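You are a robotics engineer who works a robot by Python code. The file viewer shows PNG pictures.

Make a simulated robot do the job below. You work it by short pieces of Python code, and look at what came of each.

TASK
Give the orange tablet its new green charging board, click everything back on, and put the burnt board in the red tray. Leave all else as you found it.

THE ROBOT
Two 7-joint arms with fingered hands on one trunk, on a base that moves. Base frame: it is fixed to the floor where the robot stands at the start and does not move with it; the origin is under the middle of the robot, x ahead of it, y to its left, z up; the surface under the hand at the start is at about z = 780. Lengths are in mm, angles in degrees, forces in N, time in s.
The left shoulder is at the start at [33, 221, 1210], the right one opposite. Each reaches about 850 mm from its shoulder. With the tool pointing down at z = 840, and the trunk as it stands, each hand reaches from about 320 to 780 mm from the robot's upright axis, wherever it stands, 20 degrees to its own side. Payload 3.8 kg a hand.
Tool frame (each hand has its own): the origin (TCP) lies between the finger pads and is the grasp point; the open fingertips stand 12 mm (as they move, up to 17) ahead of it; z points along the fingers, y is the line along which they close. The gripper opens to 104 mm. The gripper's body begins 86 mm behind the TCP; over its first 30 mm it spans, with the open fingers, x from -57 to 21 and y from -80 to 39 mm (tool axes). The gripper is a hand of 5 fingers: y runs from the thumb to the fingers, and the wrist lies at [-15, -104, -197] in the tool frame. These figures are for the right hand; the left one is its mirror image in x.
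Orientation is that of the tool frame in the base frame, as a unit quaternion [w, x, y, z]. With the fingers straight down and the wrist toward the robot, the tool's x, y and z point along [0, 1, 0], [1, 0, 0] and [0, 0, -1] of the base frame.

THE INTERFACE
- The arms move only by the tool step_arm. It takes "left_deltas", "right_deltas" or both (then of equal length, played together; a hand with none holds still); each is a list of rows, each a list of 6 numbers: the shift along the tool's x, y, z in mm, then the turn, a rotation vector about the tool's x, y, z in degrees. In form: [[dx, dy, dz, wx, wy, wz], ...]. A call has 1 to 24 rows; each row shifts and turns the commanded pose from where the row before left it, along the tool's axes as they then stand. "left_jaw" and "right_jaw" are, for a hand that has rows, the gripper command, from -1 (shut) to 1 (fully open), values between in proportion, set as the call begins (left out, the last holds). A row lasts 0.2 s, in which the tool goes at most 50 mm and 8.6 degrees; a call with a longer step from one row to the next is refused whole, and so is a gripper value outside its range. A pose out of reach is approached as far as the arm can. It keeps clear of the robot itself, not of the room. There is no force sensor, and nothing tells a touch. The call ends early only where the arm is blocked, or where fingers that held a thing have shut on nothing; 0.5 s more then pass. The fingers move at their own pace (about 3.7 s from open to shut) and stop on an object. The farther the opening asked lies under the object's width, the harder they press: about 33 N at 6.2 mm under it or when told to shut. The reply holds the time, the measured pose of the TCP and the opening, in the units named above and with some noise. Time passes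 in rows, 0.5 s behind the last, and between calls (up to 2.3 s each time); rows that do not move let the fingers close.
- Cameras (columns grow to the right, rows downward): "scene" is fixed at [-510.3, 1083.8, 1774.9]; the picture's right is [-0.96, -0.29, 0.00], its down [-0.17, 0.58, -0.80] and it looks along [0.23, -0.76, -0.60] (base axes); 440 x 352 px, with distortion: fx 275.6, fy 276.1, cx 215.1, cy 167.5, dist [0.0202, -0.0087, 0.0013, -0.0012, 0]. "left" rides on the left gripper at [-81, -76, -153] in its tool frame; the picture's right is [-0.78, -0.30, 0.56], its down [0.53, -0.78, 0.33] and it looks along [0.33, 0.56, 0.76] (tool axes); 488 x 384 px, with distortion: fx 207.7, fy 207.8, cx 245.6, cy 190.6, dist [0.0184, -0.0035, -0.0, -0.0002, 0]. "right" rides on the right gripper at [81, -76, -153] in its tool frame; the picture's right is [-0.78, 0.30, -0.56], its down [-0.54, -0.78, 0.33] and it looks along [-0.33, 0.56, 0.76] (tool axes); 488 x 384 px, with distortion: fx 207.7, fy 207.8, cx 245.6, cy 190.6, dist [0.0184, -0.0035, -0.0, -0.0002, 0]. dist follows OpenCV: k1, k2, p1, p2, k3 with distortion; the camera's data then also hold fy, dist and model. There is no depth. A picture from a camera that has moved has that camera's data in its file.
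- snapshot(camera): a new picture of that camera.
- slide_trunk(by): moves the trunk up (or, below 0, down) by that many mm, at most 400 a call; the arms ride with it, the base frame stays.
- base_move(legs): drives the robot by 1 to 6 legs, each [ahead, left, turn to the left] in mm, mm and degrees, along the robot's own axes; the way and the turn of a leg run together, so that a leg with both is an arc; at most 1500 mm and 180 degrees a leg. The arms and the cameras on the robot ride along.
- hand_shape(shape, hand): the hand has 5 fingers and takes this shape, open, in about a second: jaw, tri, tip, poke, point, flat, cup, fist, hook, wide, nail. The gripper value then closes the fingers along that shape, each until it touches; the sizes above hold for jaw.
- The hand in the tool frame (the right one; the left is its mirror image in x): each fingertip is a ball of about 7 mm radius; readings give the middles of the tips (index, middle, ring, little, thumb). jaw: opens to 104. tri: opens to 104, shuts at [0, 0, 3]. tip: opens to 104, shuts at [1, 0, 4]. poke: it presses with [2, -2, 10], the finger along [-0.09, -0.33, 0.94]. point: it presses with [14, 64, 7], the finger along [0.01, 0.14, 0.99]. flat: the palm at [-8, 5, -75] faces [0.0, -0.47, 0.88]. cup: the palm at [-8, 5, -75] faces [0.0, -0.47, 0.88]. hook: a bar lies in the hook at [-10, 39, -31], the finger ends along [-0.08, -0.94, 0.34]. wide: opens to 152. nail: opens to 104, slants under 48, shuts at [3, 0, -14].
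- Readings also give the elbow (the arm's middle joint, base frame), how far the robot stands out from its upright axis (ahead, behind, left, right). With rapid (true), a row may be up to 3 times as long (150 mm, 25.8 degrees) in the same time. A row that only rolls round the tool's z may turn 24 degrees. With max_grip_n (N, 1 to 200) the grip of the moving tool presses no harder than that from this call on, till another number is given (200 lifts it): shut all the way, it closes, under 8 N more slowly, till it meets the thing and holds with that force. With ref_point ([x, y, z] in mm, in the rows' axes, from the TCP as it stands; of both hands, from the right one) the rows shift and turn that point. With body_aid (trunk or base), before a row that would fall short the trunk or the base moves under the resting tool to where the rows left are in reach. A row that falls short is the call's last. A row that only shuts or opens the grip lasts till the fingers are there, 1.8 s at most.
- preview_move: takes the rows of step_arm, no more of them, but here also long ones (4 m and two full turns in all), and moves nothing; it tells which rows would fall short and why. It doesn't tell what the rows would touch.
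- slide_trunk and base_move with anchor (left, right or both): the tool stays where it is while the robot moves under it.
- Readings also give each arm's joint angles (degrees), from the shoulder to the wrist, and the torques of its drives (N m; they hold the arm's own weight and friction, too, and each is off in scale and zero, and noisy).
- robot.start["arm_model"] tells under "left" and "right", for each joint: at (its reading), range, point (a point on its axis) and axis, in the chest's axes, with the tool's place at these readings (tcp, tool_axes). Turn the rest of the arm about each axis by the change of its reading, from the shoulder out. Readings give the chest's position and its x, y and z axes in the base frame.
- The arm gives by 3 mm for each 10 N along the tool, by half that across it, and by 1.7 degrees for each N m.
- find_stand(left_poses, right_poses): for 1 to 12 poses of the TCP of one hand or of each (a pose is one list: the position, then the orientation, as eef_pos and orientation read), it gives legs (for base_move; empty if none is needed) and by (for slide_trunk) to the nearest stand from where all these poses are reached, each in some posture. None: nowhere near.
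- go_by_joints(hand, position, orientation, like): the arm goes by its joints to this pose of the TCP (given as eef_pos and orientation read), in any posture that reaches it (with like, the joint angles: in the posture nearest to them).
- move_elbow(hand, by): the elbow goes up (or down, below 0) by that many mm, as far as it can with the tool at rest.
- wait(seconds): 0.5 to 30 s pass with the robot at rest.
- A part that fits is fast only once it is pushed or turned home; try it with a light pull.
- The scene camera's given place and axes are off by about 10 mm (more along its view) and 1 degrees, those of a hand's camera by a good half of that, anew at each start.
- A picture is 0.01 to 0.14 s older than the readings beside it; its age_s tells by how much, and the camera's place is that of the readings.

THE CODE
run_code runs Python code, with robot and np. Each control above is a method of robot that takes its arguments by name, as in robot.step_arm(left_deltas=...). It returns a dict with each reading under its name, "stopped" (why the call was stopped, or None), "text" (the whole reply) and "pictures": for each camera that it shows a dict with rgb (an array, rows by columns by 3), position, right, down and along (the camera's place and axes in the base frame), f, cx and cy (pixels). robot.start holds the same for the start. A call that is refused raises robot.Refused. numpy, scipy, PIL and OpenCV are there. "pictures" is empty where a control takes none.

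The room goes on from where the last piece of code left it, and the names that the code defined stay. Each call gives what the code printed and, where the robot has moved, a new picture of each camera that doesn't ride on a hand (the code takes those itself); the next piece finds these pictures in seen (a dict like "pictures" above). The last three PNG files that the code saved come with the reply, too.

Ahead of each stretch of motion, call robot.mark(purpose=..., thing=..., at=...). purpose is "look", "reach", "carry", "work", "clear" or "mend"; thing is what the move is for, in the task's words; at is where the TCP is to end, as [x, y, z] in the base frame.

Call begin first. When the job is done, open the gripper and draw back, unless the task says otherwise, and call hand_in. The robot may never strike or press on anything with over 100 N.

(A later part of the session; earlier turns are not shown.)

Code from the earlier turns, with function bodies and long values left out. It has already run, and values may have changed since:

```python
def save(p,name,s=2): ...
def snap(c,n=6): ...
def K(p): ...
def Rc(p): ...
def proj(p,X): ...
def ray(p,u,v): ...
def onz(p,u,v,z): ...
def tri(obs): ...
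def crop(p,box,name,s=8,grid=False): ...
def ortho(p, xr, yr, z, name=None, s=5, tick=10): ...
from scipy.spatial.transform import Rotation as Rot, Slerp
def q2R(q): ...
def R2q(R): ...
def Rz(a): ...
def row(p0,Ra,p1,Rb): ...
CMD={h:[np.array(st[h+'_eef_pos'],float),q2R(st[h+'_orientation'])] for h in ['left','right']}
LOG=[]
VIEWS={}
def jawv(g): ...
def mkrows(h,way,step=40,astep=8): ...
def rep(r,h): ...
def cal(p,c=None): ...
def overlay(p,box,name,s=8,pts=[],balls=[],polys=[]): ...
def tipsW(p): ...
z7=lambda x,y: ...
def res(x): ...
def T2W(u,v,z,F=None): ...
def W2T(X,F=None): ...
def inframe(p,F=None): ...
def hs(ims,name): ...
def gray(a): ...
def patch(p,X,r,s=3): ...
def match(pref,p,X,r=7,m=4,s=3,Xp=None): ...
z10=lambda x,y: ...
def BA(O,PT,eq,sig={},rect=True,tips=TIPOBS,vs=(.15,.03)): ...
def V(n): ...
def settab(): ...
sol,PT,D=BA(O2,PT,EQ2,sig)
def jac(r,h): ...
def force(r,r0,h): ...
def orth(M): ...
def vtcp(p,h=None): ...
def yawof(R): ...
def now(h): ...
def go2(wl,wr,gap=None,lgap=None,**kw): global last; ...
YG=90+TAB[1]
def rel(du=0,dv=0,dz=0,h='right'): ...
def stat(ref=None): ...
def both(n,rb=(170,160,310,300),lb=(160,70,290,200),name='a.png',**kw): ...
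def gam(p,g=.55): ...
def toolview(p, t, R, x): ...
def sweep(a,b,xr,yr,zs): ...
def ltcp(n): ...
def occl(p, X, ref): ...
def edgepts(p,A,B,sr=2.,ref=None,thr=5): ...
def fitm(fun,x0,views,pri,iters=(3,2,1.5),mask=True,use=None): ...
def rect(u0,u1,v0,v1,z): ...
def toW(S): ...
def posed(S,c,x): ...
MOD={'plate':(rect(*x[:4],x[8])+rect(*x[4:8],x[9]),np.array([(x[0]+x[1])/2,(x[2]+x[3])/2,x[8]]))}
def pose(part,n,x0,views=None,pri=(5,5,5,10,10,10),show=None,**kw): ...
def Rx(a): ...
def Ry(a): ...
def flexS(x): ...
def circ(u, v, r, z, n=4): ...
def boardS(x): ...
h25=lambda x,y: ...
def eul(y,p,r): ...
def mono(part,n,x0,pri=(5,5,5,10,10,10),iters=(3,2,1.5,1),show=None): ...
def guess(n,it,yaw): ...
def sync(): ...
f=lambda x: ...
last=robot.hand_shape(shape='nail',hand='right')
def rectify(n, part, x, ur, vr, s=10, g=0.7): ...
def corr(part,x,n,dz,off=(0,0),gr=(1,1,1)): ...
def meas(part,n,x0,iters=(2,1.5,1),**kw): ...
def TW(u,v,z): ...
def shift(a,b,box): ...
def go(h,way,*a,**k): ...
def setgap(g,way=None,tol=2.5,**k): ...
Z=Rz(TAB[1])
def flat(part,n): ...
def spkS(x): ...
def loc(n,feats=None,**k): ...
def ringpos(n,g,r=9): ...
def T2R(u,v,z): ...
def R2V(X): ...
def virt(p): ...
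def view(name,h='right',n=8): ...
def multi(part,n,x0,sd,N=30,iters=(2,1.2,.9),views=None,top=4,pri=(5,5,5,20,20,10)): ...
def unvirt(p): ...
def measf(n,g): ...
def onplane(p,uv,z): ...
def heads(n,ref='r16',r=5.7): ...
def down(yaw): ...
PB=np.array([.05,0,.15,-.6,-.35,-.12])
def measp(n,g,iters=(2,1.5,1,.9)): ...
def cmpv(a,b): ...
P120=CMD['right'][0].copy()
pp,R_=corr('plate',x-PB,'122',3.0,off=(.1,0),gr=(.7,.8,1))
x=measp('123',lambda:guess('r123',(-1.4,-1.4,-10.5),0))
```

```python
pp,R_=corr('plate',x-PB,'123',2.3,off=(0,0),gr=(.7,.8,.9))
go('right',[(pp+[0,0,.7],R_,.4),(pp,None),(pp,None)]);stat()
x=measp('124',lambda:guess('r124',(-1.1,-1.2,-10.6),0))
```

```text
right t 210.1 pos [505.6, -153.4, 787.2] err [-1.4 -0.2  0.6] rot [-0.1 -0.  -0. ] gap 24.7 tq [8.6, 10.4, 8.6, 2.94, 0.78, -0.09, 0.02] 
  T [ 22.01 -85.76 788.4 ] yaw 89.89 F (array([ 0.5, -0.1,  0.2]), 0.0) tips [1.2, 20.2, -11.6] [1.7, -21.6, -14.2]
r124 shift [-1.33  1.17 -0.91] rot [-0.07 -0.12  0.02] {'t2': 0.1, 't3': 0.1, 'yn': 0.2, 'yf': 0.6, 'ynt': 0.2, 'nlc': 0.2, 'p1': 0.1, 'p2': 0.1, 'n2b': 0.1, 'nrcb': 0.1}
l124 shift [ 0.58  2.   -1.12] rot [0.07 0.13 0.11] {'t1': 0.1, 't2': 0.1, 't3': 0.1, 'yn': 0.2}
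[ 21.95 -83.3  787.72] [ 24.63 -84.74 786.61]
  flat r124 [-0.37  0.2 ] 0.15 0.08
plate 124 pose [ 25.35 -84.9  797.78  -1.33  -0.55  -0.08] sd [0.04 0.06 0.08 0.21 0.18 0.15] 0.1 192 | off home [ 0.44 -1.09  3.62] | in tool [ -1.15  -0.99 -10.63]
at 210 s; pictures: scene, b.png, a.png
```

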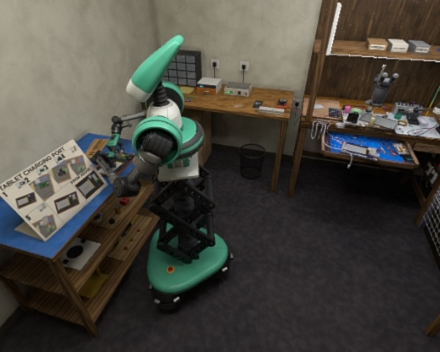

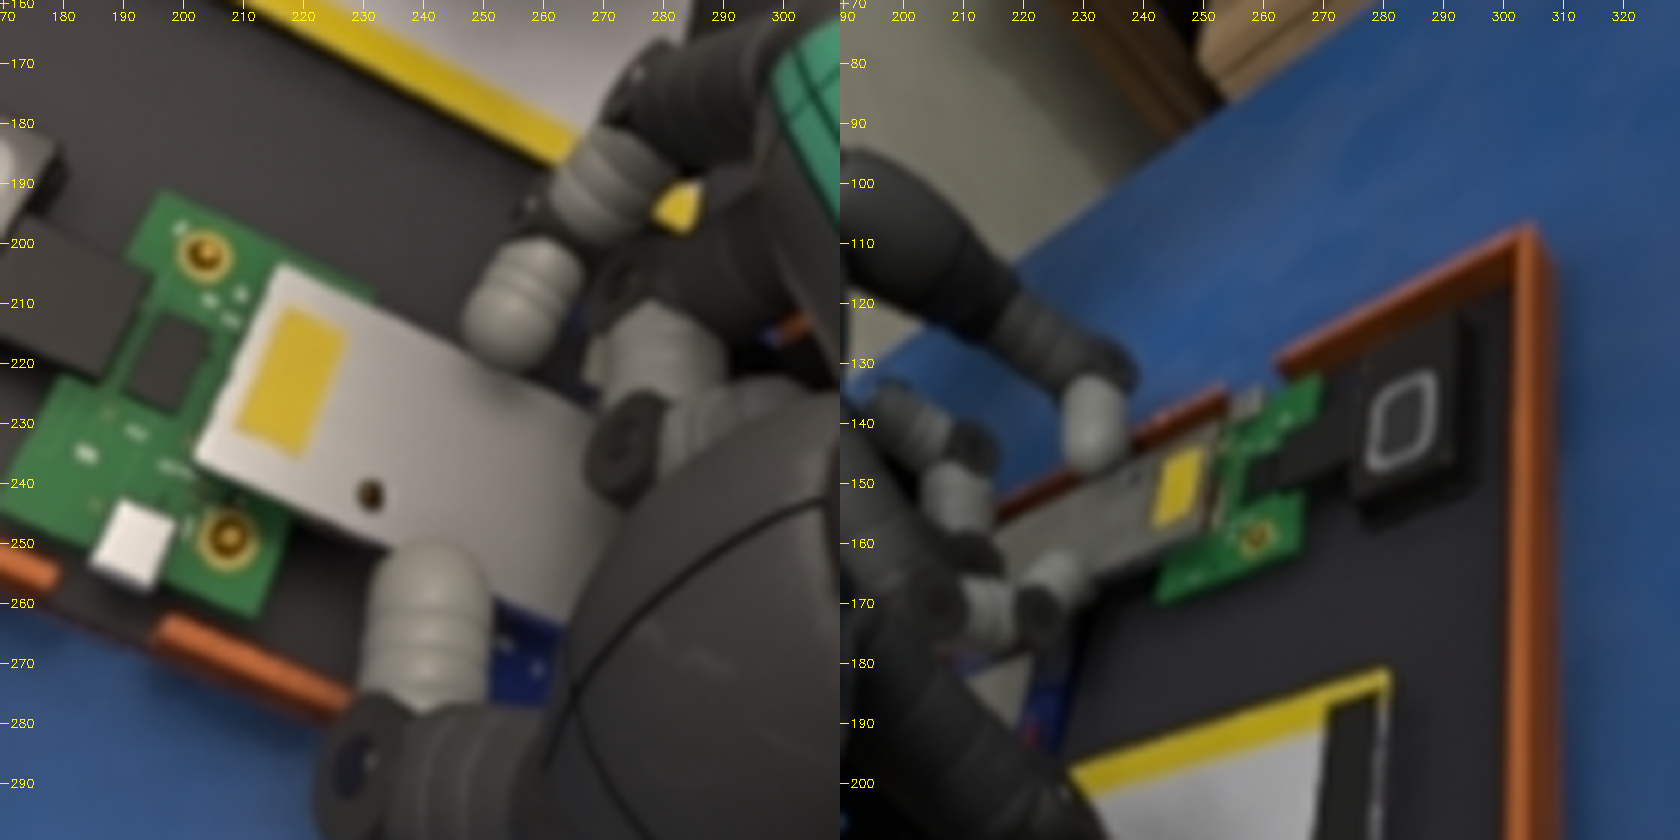

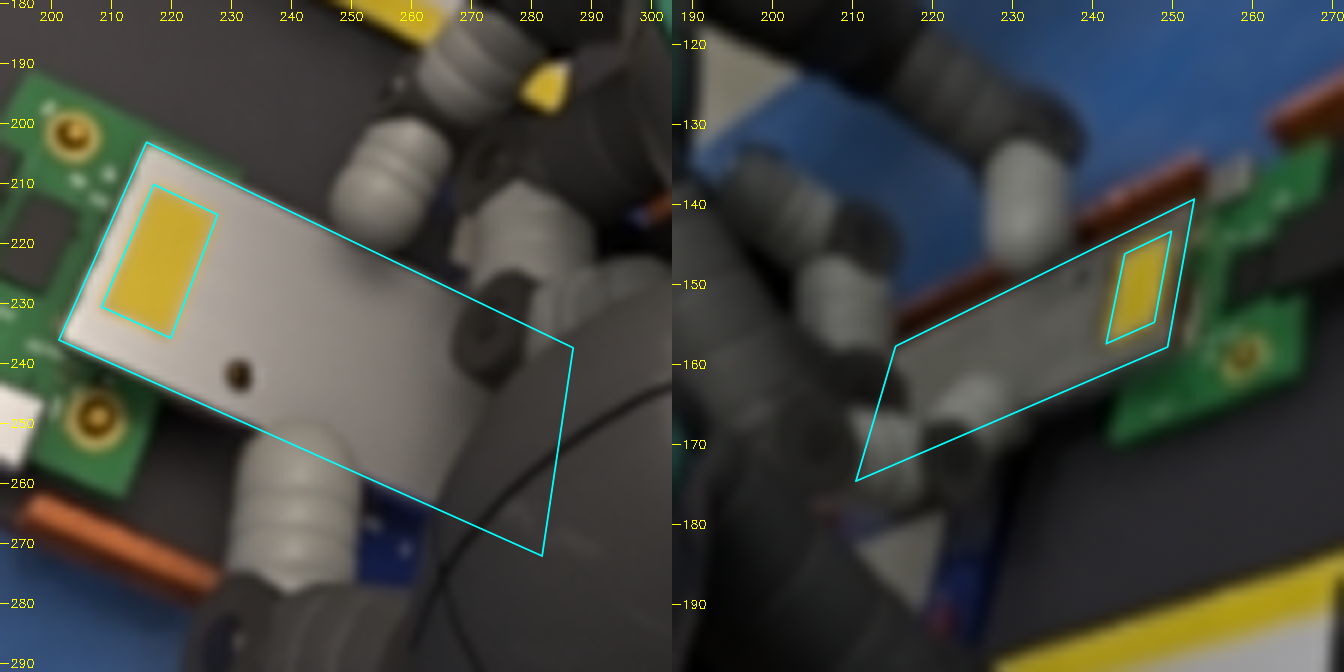

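```python
pp=rel(-.3,.8,-1.8)
go('right',[(pp+[0,0,1.3],None),(pp,None),(pp,None)]);stat()
x=measp('125',lambda:guess('r125',(-1.1,-1.1,-10.6),0))
```

```text
right t 210.8 pos [506.0, -152.7, 786.3] err [-0.7 -0.3  1.5] rot [-0.1 -0.  -0. ] gap 24.6 tq [8.49, 10.91, 8.8, 3.11, 0.88, -0.02, 0.01] 
  T [ 20.5  -84.46 785.63] yaw 89.95 F (array([ 0.2, -0.2, -0.4]), -0.6) tips [1.2, 20.2, -11.6] [1.7, -21.6, -14.2]
r125 shift [-0.25  1.26 -0.14] rot [-0.08 -0.13 -0.08] {'t2': 0.1, 't3': 0.0, 'yn': 0.2, 'yf': 0.1, 'ynt': 0.2, 'nlc': 0.1, 'p1': 0.1, 'p2': 0.1, 'n2b': 0.2, 'nrcb': 0.1}
l125 shift [ 0.64  2.01 -1.14] rot [0.06 0.14 0.11] {'t1': 0.1, 't2': 0.1, 't3': 0.1, 'yn': 0.2}
[ 21.47 -81.89 785.71] [ 24.33 -83.94 784.81]
  flat r125 [-0.37  0.14] 0.12 0.07
plate 125 pose [ 24.87 -83.49 795.81  -1.27  -1.13  -0.27] sd [0.04 0.06 0.08 0.23 0.19 0.15] 0.12 186 | off home [-0.04  0.33  1.66] | in tool [ -1.14  -1.   -10.67]
at 211 s; pictures: scene, b.png, a.png
```

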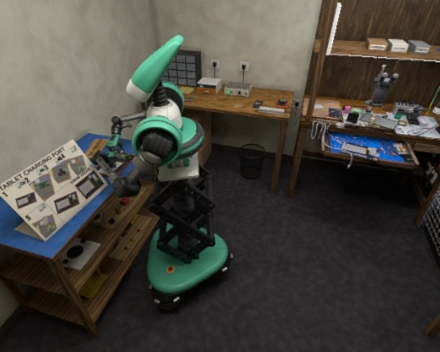

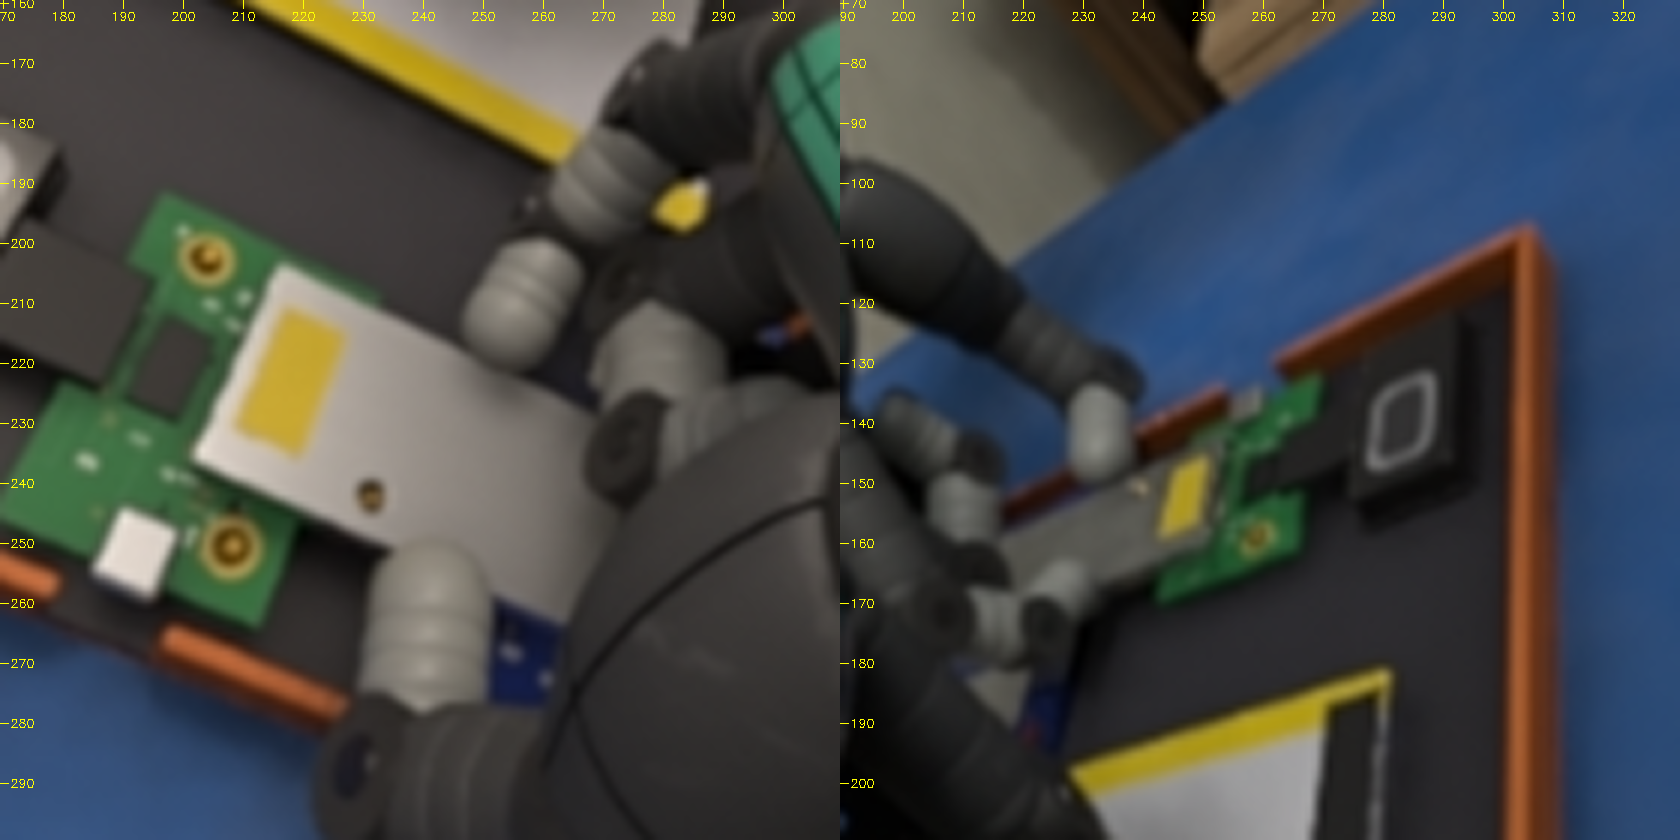

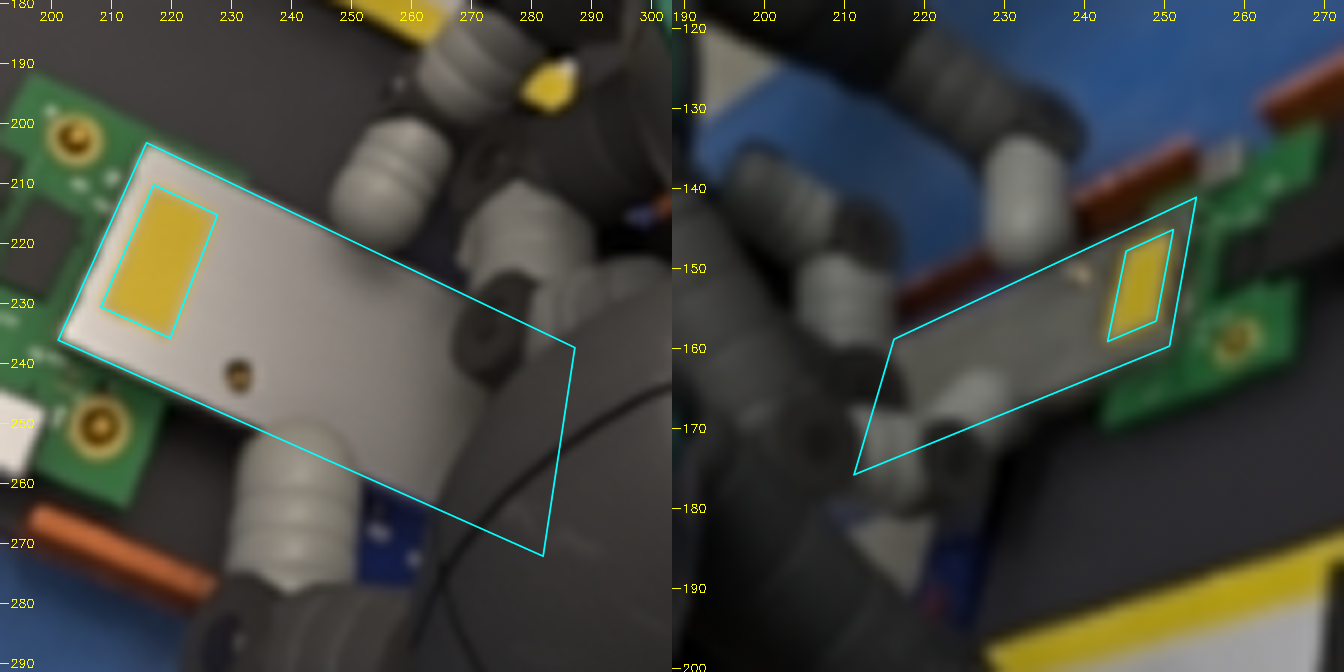

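```python
Rfree=last
pp=rel(0,-.3,-2.4)
go('right',[(pp,None,1.3),(pp,None)]);stat()
x=measp('126',np.r_[MOD['plate'][1]+[0,0,.8],-1,-.5,0])
```

```text
right t 211.5 pos [505.1, -151.6, 785.4] err [-1.6  1.1  3. ] rot [-0.1 -0.2 -0.1] gap 24.7 tq [7.24, 10.45, 8.06, 2.41, 0.48, 0.28, -0.04] 
  T [ 21.98 -84.85 785.6 ] yaw 89.94 F (array([-0.8, -0.5,  3.7]), 3.4) tips [1.2, 20.2, -11.6] [1.7, -21.6, -14.2]
r126 shift [-0.99  2.06 -0.5 ] rot [-0.02 -0.03 -0.13] {'t2': 0.1, 't3': 0.0, 'yn': 0.2, 'yf': 0.3, 'ynt': 0.2, 'nlc': 0.1, 'p1': 0.1, 'p2': 0.1, 'n2b': 0.1, 'nrcb': 0.1}
l126 shift [ 0.5   2.08 -1.17] rot [0.01 0.15 0.08] {'t1': 0.1, 't2': 0.1, 't3': 0.1, 'yn': 0.2}
[ 21.96 -81.76 785.12] [ 24.33 -84.24 782.41]
  flat r126 [-0.38  0.15] 0.12 0.07
plate 126 pose [ 25.27 -83.37 795.26  -1.37  -1.14  -0.43] sd [0.04 0.06 0.08 0.23 0.2  0.15] 0.11 182 | off home [0.35 0.45 1.11] | in tool [ -1.04  -1.   -10.7 ]
at 212 s; pictures: scene, b.png, a.png
```

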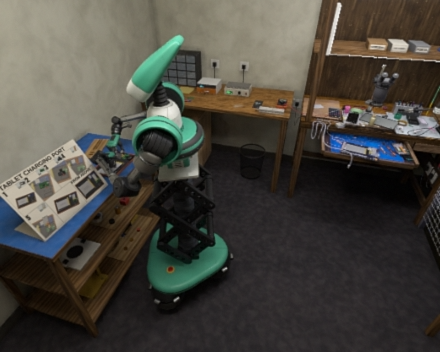

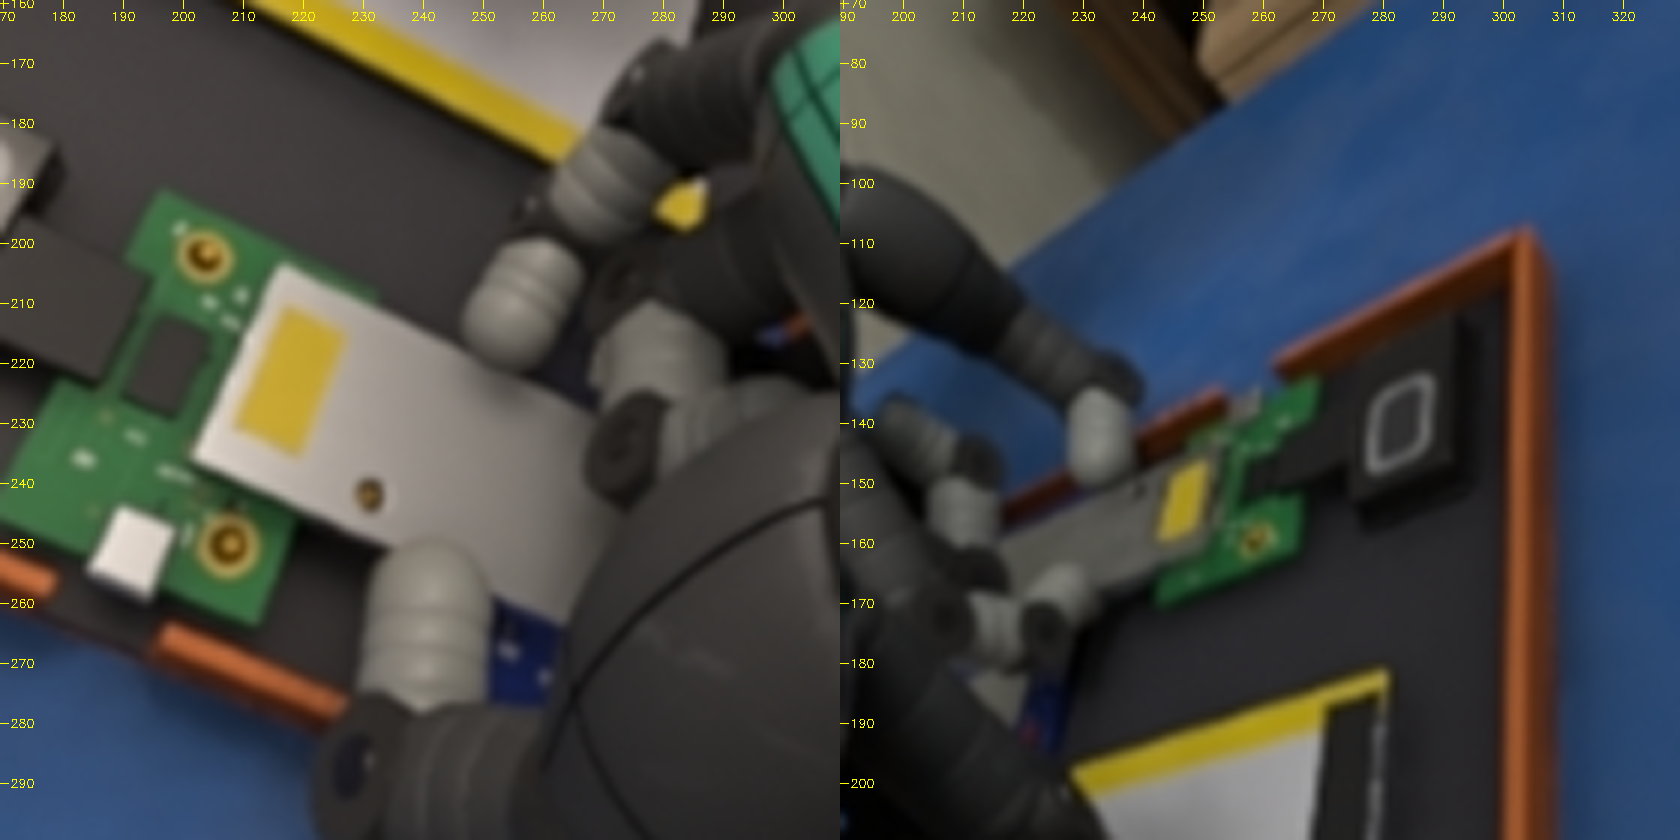

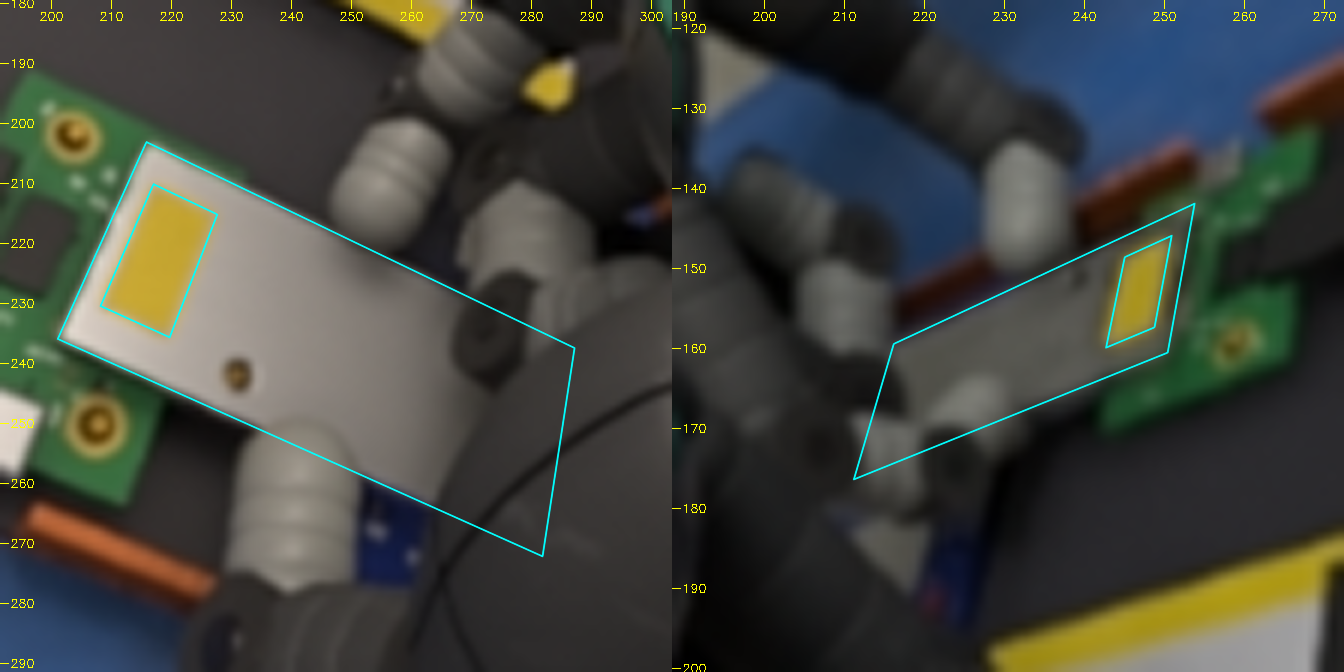

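```python
setgap(37,way=[(rel(0,-.2,1.6),None)]);stat();print(last['right_finger_gap'])
RP=down(YG)@Rx(-1)
go('right',[(rel(0,0,5),None),(T2R(33,-86,791),RP,6)],quiet=True);Rfree=last;stat()
x=measp('127',np.r_[MOD['plate'][1]+[0,0,1.2],-1,-.5,0])
```

```text
T [ 21.67 -85.6  787.15] yaw 90.01 F (array([1.1, 0.5, 4. ]), 4.3) tips [0.7, 27.0, -13.8] [2.0, -29.7, -14.7]
40.9
  T [ 30.38 -87.18 793.15] yaw 89.96 F (array([-0., -0., -0.]), 0.0) tips [0.7, 27.0, -13.8] [1.5, -27.6, -15.0]
r127 shift [-0.72  2.74  0.13] rot [ 0.16  0.2  -0.02] {'t2': 0.1, 't3': 0.1, 'yn': 0.2, 'ynt': 0.2, 'nlc': 0.1, 'p1': 0.1, 'p2': 0.1, 'n2b': 0.2, 'nrcb': 0.1}
l127 shift [ 0.25  2.05 -1.05] rot [0.03 0.14 0.11] {'t1': 0.1, 't2': 0.1, 't3': 0.1, 'yn': 0.2}
[ 30.38 -84.13 792.82] [ 33. -86. 791.]
  flat r127 [-0.29  0.12] 0.17 0.06
plate 127 pose [ 25.09 -84.15 795.57  -0.91  -0.66  -0.44] sd [0.05 0.05 0.07 0.21 0.16 0.12] 0.09 220 | off home [ 0.18 -0.33  1.41] | in tool [ 5.28  0.01 -2.77]
at 215 s; pictures: scene, b.png, a.png
```

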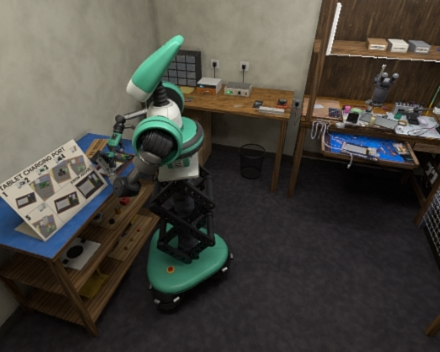

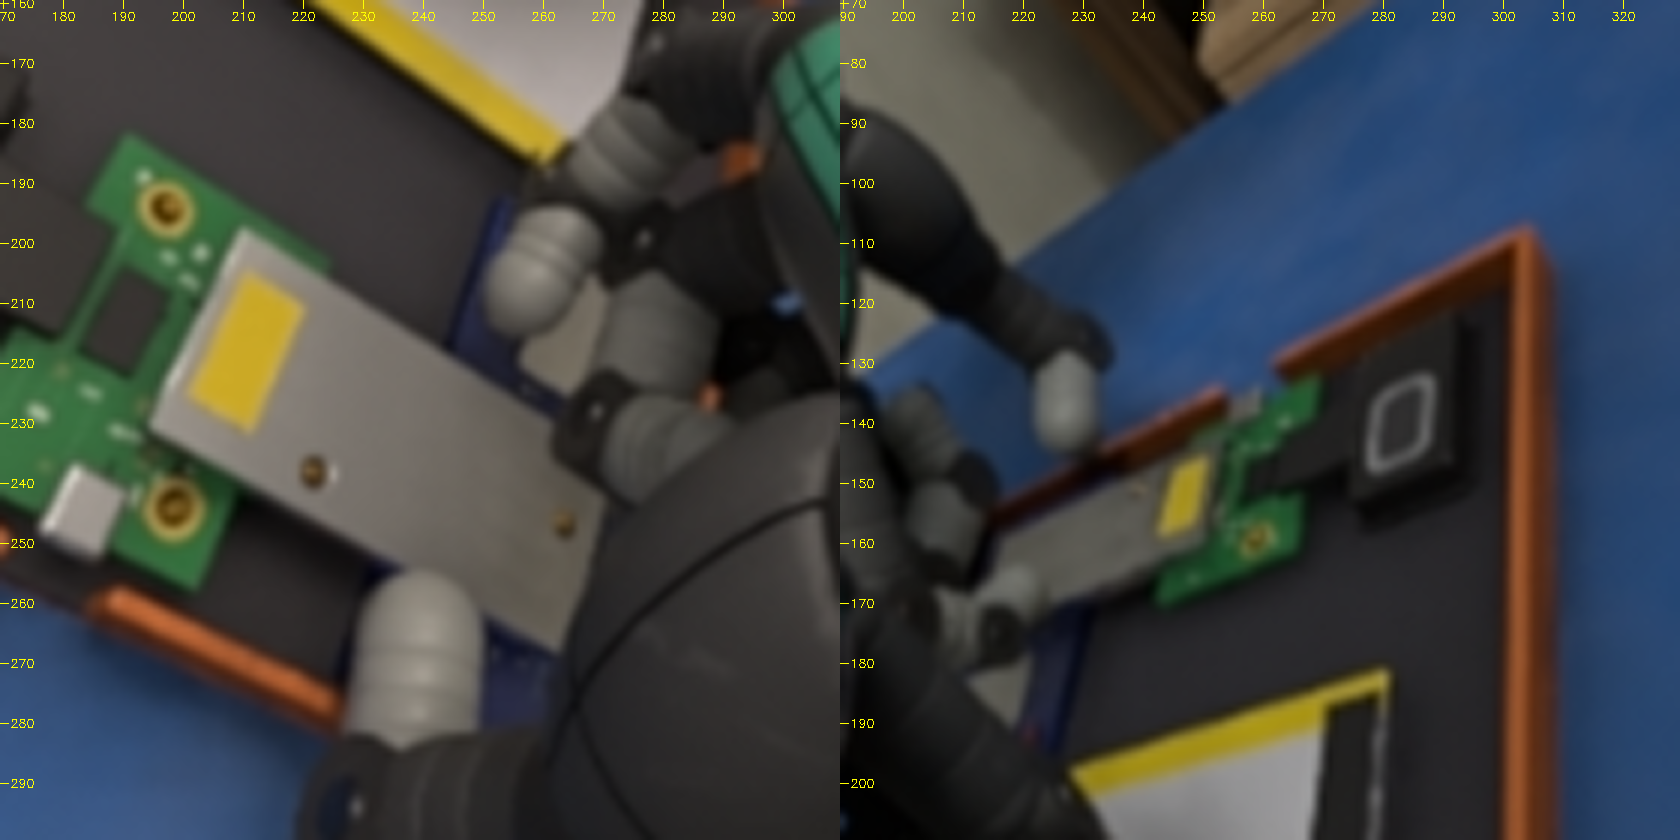

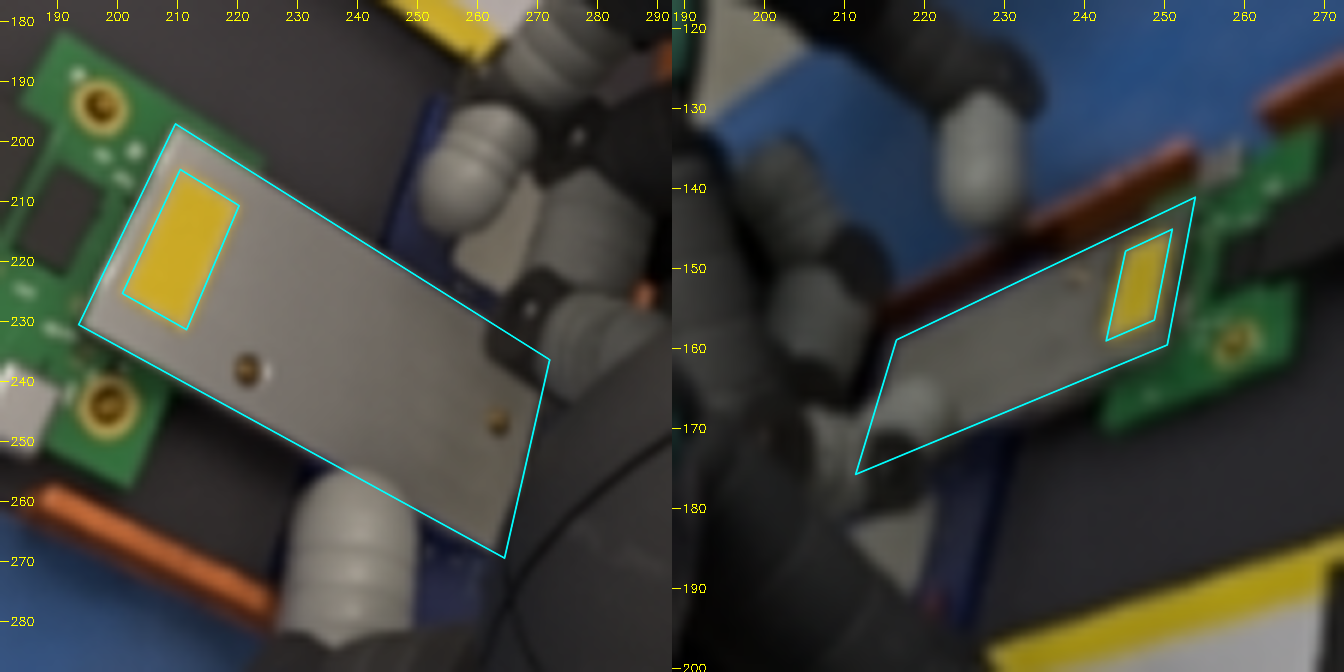

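```python
import io,contextlib
Sb,cb=MOD['board']
def q(f,*a,**k):
    with contextlib.redirect_stdout(io.StringIO()): return f(*a,**k)
def logof(n):
    t=VIEWS['r'+n]['tcp'];c_=[i for i,l in enumerate(LOG) if np.allclose(l['right_eef_pos'],t,atol=.01)];return c_[-1] if c_ else None
for n in list(range(11,30))+list(range(50,74)):
    n=str(n)
    if 'r'+n not in D or 'l'+n not in D: print(n,'-');continue
    t=W2T(ltcp('r'+n)[0]);i=logof(n)
    best=None
    for z0 in (0,1.3,3):
        try: xx,sd,e,m=fitm(lambda x:posed(Sb,cb,x),np.r_[cb+[0,0,z0],0,0,0],['r'+n,'l'+n],np.array([5,5,5,10,10,10.]),iters=(2,1.5,1,1))
        except Exception: continue
        if best is None or m/(e+.25)>best[2]/(best[1]+.25): best=(xx,e,m)
    l=LOG[i] if i is not None else None
    print(n,'t',l and l['time'],'cmdz %.1f'%VIEWS['r'+n]['cmd'][0][2],'tcp',t.round(1),'gap',l and l['right_finger_gap'],'dF',l and force(l,LOG[i-1],'right')[1],'| board',(best[0]-np.r_[cb,0,0,0]).round(2),best[1:])
```

```text
11 t 22.6 cmdz 788.0 tcp [  59.1 -187.5  788.1] gap 26.3 dF 0.7 | board [-0.15  0.01 -0.31  0.34 -0.16  0.1 ] (0.09, 155)
12 t 23.9 cmdz 776.5 tcp [  60.8 -188.1  776.9] gap 26.3 dF -0.7 | board [-0.16  0.05 -0.2  -0.03 -0.15 -0.01] (0.1, 158)
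13 t 26.9 cmdz 810.0 tcp [  36.1 -119.9  810.6] gap 37.1 dF -0.3 | board [-0.08 -0.35  0.02  0.13 -0.33 -0.12] (0.1, 190)
14 t 28.4 cmdz 795.0 tcp [ 24.6 -84.1 795.4] gap 21.3 dF -0.1 | board [-0.01 -0.02 -0.08  0.18 -0.17  0.05] (0.08, 220)
15 -
16 t 31.8 cmdz 781.0 tcp [ 24.7 -83.6 781.8] gap 8.7 dF 1.3 | board [ 0.01 -0.01  0.01 -0.11 -0.36  0.02] (0.09, 224)
17 t 33.5 cmdz 791.0 tcp [ 24.7 -82.9 791.1] gap 7.8 dF -2.3 | board [-0.02  0.13  0.39 -0.51 -0.6  -0.24] (0.09, 220)
18 t 35.2 cmdz 783.0 tcp [  -8.4 -172.2  784.3] gap 7.8 dF 0.8 | board [ 0.41  0.2  -0.65  1.17 -1.06  0.35] (0.17, 114)
19 t 36.4 cmdz 776.0 tcp [ -10.2 -171.5  777.9] gap 7.8 dF -0.0 | board [ 0.29  0.02 -0.45  0.8  -1.06  0.24] (0.18, 111)
20 t 41.0 cmdz 789.6 tcp [-53.8 -84.  790.8] gap 43.4 dF 0.4 | board [ 0.01  0.66  0.27  0.52 -0.51  0.82] (0.05, 24)
21 t 42.1 cmdz 778.6 tcp [-53.7 -85.4 782.5] gap 43.5 dF 4.3 | board [ 0.24 -0.14  0.44 -2.47 -2.52  0.76] (0.06, 21)
22 t 43.4 cmdz 778.6 tcp [-52.6 -86.2 781.4] gap 40.2 dF -1.7 | board [ 0.61 -0.52  0.2  -2.44 -1.57  0.25] (0.07, 29)
23 -
24 t 47.1 cmdz 785.3 tcp [ -85.9 -180.4  787.1] gap 38.0 dF 1.2 | board [-8.27  8.68  8.78 -2.31  1.9  -2.47] (0.14, 77)
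25 -
26 t 51.4 cmdz 820.0 tcp [ -51.8 -139.1  820.2] gap 46.1 dF -1.5 | board [-0.1   0.09  0.36 -0.43 -1.13 -0.21] (0.11, 136)
27 t 53.4 cmdz 794.5 tcp [-12.6 -84.1 795.4] gap 43.2 dF -1.6 | board [-0.3   0.22  0.48 -0.15 -0.11 -0.12] (0.11, 165)
28 t 54.7 cmdz 777.7 tcp [-10.7 -84.6 778.6] gap 43.2 dF 0.4 | board [ 0.34 -0.16 -0.78  1.25 -0.99  0.59] (0.11, 141)
29 t 56.0 cmdz 777.7 tcp [-10.6 -84.9 779. ] gap 29.3 dF 1.7 | board [ 0.16  0.01 -0.14  0.85 -1.44  1.29] (0.09, 128)
50 t 99.0 cmdz 777.1 tcp [ -9.8 -85.  779. ] gap 28.8 dF 1.0 | board [ 0.07  0.24  0.82 -1.62  0.82 -0.68] (0.14, 133)
51 t 101.6 cmdz 789.0 tcp [-14.1 -80.8 789. ] gap 42.2 dF 0.2 | board [-0.06  0.23  0.35 -0.25 -0.21  0.1 ] (0.11, 146)
52 -
53 t 107.8 cmdz 786.0 tcp [  -2.3 -107.1  786.5] gap 4.0 dF -20.6 | board [-0.08 -0.51  0.01 -0.28 -0.79 -0.17] (0.14, 187)
54 t 109.5 cmdz 768.0 tcp [  -4.  -105.8  781.4] gap 6.1 dF 23.9 | board [ 0.33 -0.35 -0.    0.17 -0.55  0.18] (0.15, 165)
55 t 114.7 cmdz 778.8 tcp [-11.1 -85.5 780.2] gap 29.6 dF 0.8 | board [-0.3  -0.01 -0.2  -0.09 -0.97 -0.08] (0.08, 135)
56 t 115.7 cmdz 781.0 tcp [-10.8 -85.4 781.9] gap 29.8 dF -1.9 | board [-0.23  0.11  1.51 -2.09 -1.49  0.06] (0.11, 142)
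57 t 116.3 cmdz 785.2 tcp [-11.3 -85.8 784.5] gap 29.8 dF 1.7 | board [-0.17 -0.54  3.47  4.56 -1.74  0.35] (0.18, 141)
58 t 116.8 cmdz 783.3 tcp [-11.9 -86.2 784.7] gap 29.8 dF 0.7 | board [-0.6  -0.63  3.38  1.5  -1.35  0.55] (0.15, 145)
59 t 118.3 cmdz 778.1 tcp [-10.3 -84.6 779.3] gap 29.2 dF -1.1 | board [ 0.    0.08  0.26 -0.38  0.51 -0.2 ] (0.12, 130)
60 t 123.2 cmdz 769.1 tcp [-14.1 -89.  777.9] gap 16.7 dF 16.2 | board [ 0.61  0.24 -0.45  0.84 -0.73  0.45] (0.11, 129)
61 t 126.1 cmdz 779.1 tcp [-12.6 -83.6 779.6] gap 38.2 dF -0.3 | board [ 0.09 -0.09  0.58 -1.02  0.04 -0.22] (0.1, 133)
62 t 127.6 cmdz 780.4 tcp [-10.8 -84.4 781.6] gap 28.3 dF 0.7 | board [-0.41 -0.58 -0.49  0.33 -0.62  0.27] (0.1, 124)
63 t 128.3 cmdz 782.4 tcp [-10.6 -84.9 782.3] gap 28.1 dF 0.3 | board [-0.55 -0.81  0.33 -0.09 -2.37  0.21] (0.13, 129)
64 t 129.3 cmdz 782.4 tcp [-10.4 -85.  782.7] gap 40.3 dF -0.6 | board [-0.34 -0.69 -0.21  0.25 -0.38  0.33] (0.12, 145)
65 t 131.7 cmdz 778.6 tcp [-10.9 -85.2 779.2] gap 30.0 dF 0.6 | board [ 0.13 -0.83 -0.34  0.28 -0.96  0.48] (0.1, 132)
66 t 132.8 cmdz 787.6 tcp [-11.8 -84.5 787. ] gap 29.6 dF -1.1 | board [-0.17 -0.28  5.76 -0.98 -2.88  0.53] (0.15, 136)
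67 t 134.2 cmdz 778.4 tcp [-11.3 -85.1 779.7] gap 29.6 dF 0.9 | board [-0.39 -0.75 -0.08 -0.   -1.52  0.26] (0.11, 135)
68 t 135.5 cmdz 778.4 tcp [-11.  -85.1 779.8] gap 40.6 dF -0.9 | board [-0.4  -0.78  0.08 -0.22 -0.36  0.61] (0.11, 141)
69 t 137.9 cmdz 784.9 tcp [-12.1 -88.7 785.8] gap 19.4 dF -0.3 | board [-0.21 -0.85 -0.37  0.26 -0.63  0.64] (0.11, 140)
70 t 140.4 cmdz 762.4 tcp [-11.6 -89.  780.5] gap 18.2 dF 34.7 | board [-0.28 -0.59 -0.64  1.32 -0.76  1.03] (0.13, 128)
71 t 141.7 cmdz 786.4 tcp [-13.2 -88.4 787. ] gap 18.1 dF -34.7 | board [ 0.35 -0.57  0.09 -0.45 -0.38 -0.08] (0.08, 134)
72 t 143.8 cmdz 815.0 tcp [ -53.3 -140.9  816.7] gap 43.7 dF -2.8 | board [ 0.97 -0.5  -0.11 -0.29 -1.5   0.12] (0.15, 136)
73 t 145.6 cmdz 790.6 tcp [ -87.9 -179.9  791.4] gap 43.7 dF -3.6 | board [-0.29  0.61  0.71 -0.3  -0.66 -0.5 ] (0.11, 85)
at 215 s; pictures: none, as the robot has not moved
```

```python
def flatv(n):
    xx,sd,e,m=fitm(lambda x:posed(Sb,cb,x),np.r_[cb,0,0,0],[n],np.array([5,5,.01,.01,.01,10]),iters=(2.5,1.5,1,1));return xx[:2]-cb[:2],xx[5],e,m
def slope(n,P=None):
    d=(cb if P is None else P)-W2T(V(n)['position']);return d[:2]/-d[2]
for n in ['14','16','17','26','27','28','29','50','51','53','54','55','59','61','64','68','69','71','72','91','99']:
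    a,b=flatv('r'+n),flatv('l'+n);k=slope('l'+n)-slope('r'+n);dz=k@(b[0]-a[0])/(k@k)
    print(n,'R',a[0].round(2),round(a[1],2),a[2:],'L',b[0].round(2),round(b[1],2),b[2:],'dz %.2f'%dz)
hs([ortho(gam(inframe(V(n)),.7),(-45,20),(-125,-50),789.3,None,6) for n in ['l27','l51','l53','l71']],'a.png')
hs([ortho(gam(inframe(V(n)),.7),(-45,20),(-125,-50),789.3,None,6) for n in ['r27','r51','r53','r71']],'b.png')
for l in LOG:
    if 95<l['time']<118: print(l['time'],W2T(l['right_eef_pos']).round(1),l['right_finger_gap'],force(l,[m for m in LOG if m['time']>95][0],'right'))
```

```text
14 R [-0.03 -0.04] 0.02 (0.06, 163) L [-0.08 -0.05] -0.13 (0.14, 63) dz -0.01
16 R [ 0.02 -0.  ] 0.1 (0.07, 172) L [-0.08 -0.06] -0.18 (0.14, 59) dz 0.01
17 R [0.09 0.26] 0.02 (0.08, 168) L [ 0.59 -0.1 ] -0.44 (0.2, 61) dz 0.28
26 R [-0.07  0.11] -0.15 (0.1, 77) L [ 0.28 -0.  ] -0.27 (0.17, 69) dz 0.10
27 R [-0.11  0.05] -0.06 (0.06, 111) L [ 0.39 -0.2 ] 0.14 (0.21, 60) dz 0.48
28 R [-0.04 -0.1 ] 0.01 (0.08, 94) L [0.26 0.48] 0.22 (0.18, 49) dz -0.30
29 R [ 0.1 -0.1] 0.96 (0.1, 83) L [ 0.36 -0.18] 0.45 (0.2, 49) dz 0.23
50 R [0.45 0.19] 0.06 (0.07, 89) L [0.78 0.44] 0.12 (0.13, 46) dz 0.00
51 R [0.08 0.1 ] 0.18 (0.09, 95) L [0.58 0.24] 0.22 (0.15, 57) dz 0.19
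53 R [-0.12 -0.5 ] -0.22 (0.11, 133) L [0.06 0.02] 0.01 (0.17, 62) dz -0.31
54 R [ 0.27 -0.39] 0.01 (0.11, 120) L [ 0.64 -0.05] 0.11 (0.19, 53) dz -0.09
55 R [-0.41  0.08] -0.14 (0.11, 94) L [-0.1   0.49] 0.58 (0.2, 48) dz -0.18
59 R [ 0.08 -0.  ] -0.1 (0.08, 91) L [0.4  0.41] -0.1 (0.1, 44) dz -0.16
61 R [ 0.31 -0.17] 0.09 (0.08, 93) L [0.84 0.18] 0.41 (0.14, 48) dz 0.02
64 R [-0.46 -0.67] 0.18 (0.07, 96) L [-0.08 -0.17] 0.28 (0.14, 57) dz -0.21
68 R [-0.4  -0.79] 0.63 (0.08, 95) L [ 0.13 -0.2 ] 0.97 (0.19, 53) dz -0.20
69 R [-0.4  -0.75] 0.5 (0.08, 97) L [-0.33 -0.23] 0.45 (0.15, 50) dz -0.42
71 R [ 0.35 -0.55] 0.04 (0.09, 95) L [ 0.53 -0.08] -0.38 (0.14, 46) dz -0.31
72 R [ 0.74 -0.61] -0.06 (0.14, 75) L [ 0.44 -0.22] -0.22 (0.21, 69) dz -0.26
91 R [0.48 0.06] 0.1 (0.06, 163) L [0.01 0.57] -0.26 (0.18, 63) dz -0.39
99 R [-0.1  0. ] 0.17 (0.1, 160) L [-0.46  0.54] 0.61 (0.18, 62) dz -0.33
96.9 [-12.6 -86.  787.4] 28.3 (array([-0., -0., -0.]), 0.0)
98.0 [-10.5 -84.  781.5] 28.3 (array([-0.5, -0.3,  0.5]), -0.2)
99.0 [ -9.7 -83.5 779.4] 28.8 (array([-1. , -0.5,  2.4]), 0.9)
100.7 [ -9.7 -83.7 778.6] 42.2 (array([-0.2,  0.3, -0.3]), -0.5)
101.6 [-13.4 -79.3 788.9] 42.2 (array([ 0. ,  0.1, -0.3]), -0.2)
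103.1 [-19.9 -73.7 786.8] 10.6 (array([ 0.7,  0.1, -0.9]), 0.0)
103.9 [-20.  -73.5 786.8] 2.9 (array([ 0.2,  0.1, -0.7]), -0.4)
105.4 [-16.7 -72.5 780.9] 4.6 (array([-0.4, -1.2,  5. ]), 4.2)
106.5 [-20.  -73.7 779.8] 4.8 (array([ 2.1,  0.3, 16.5]), 19.3)
107.8 [  -0.9 -105.1  787.1] 4.0 (array([-0.1,  0.3, -0.5]), -0.5)
109.5 [  -3.7 -103.7  781.1] 6.1 (array([ 1.3, -3.3, 23. ]), 23.4)
110.9 [  -2.7 -104.3  788.7] 4.7 (array([ 0.4, -0. , -0.6]), -0.1)
112.0 [-10.5 -85.  788.6] 41.1 (array([-0.3, -0.4,  0.4]), -0.2)
113.0 [-10.2 -84.7 779.1] 41.1 (array([ 0.5,  0.1, -1.5]), -0.9)
114.7 [-10.3 -85.1 779.4] 29.6 (array([ 0.2, -0.7, -0. ]), -0.1)
115.7 [-10.7 -84.8 782.6] 29.8 (array([-0.2, -1.5, -1.1]), -1.9)
116.3 [-10.9 -85.3 784.2] 29.8 (array([ 0.6,  0.2, -1. ]), -0.2)
116.8 [-12.  -85.8 784. ] 29.8 (array([ 0.3,  0.5, -0.1]), 0.5)
at 215 s; pictures: a.png, b.png
```

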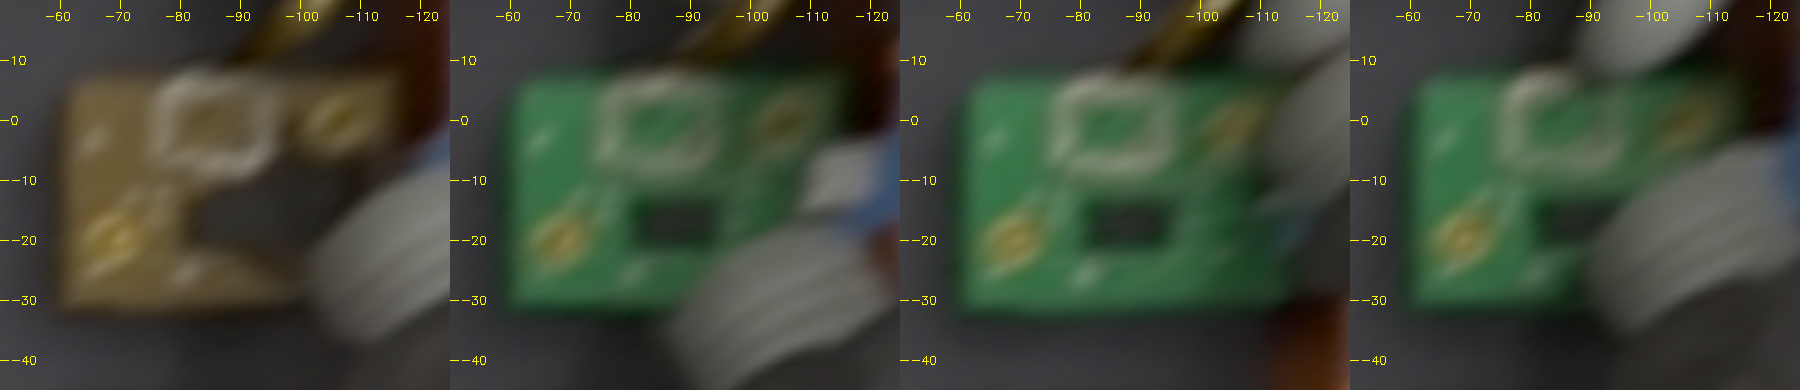

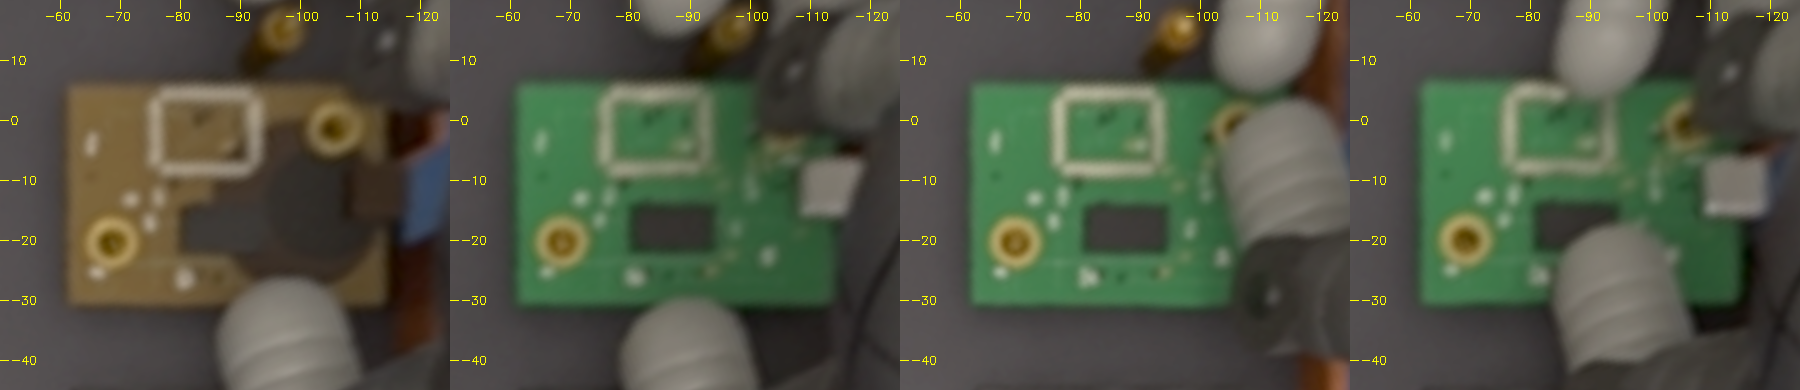

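```python
robot.mark(purpose='work',thing='cover plate',at=[float(a) for a in T2R(31,-85,786)])
setgap(16,way=[(T2R(33.5,-86.8,789.5),None,.4)],max_grip_n=200);stat();print(last['right_finger_gap']);Rfree=last
pp=T2R(33.5,-89.5,775.5)
go('right',[(T2R(33.5,-86.8,786),None,4),(pp,None,2.7),(pp,None)]);stat()
x=measp('128',np.r_[MOD['plate'][1]+[0,0,.4],-.7,-.4,-.2])
```

```text
T [ 32.63 -87.63 790.98] yaw 89.85 F (array([-0.3,  0.3, -0.3]), -0.0) tips [2.8, 15.5, -13.2] [2.5, -15.7, -14.9]
15.7
right t 218.8 pos [517.2, -158.1, 782.7] err [1.7 0.5 7.2] rot [ 0.  -0.2 -0.1] gap 15.9 tq [3.07, 9.39, 5.07, 0.08, -0.8, -0.34, -0.19] 
  T [ 32.26 -90.72 783.29] yaw 89.94 F (array([ 0.9,  2.3, 11.4]), 14.1) tips [3.8, 10.3, -18.0] [3.7, -9.2, -19.0]
r128 shift [-1.36  2.24  0.55] rot [-0.   -0.23 -0.11] {'t2': 0.1, 't3': 0.1, 'yn': 0.2, 'ynt': 0.1, 'nlc': 0.2, 'p1': 0.1, 'p2': 0.2, 'n2b': 0.1, 'nrcb': 0.0}
l128 shift [-1.19  2.17 -0.7 ] rot [0.03 0.15 0.05] {'t1': 0.2, 't2': 0.1, 't3': 0.1, 'yn': 0.2}
[ 32.39 -87.3  784.21] [ 33.5 -89.5 775.5]
  flat r128 [-0.28  0.11] 0.19 0.07
plate 128 pose [ 24.91 -83.75 794.15  -0.72  -0.13  -0.22] sd [0.05 0.07 0.11 0.21 0.27 0.16] 0.06 182 | off home [-0.    0.07 -0.01] | in tool [ 7.42  3.71 -9.93]
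at 219 s; pictures: scene, b.png, a.png
```

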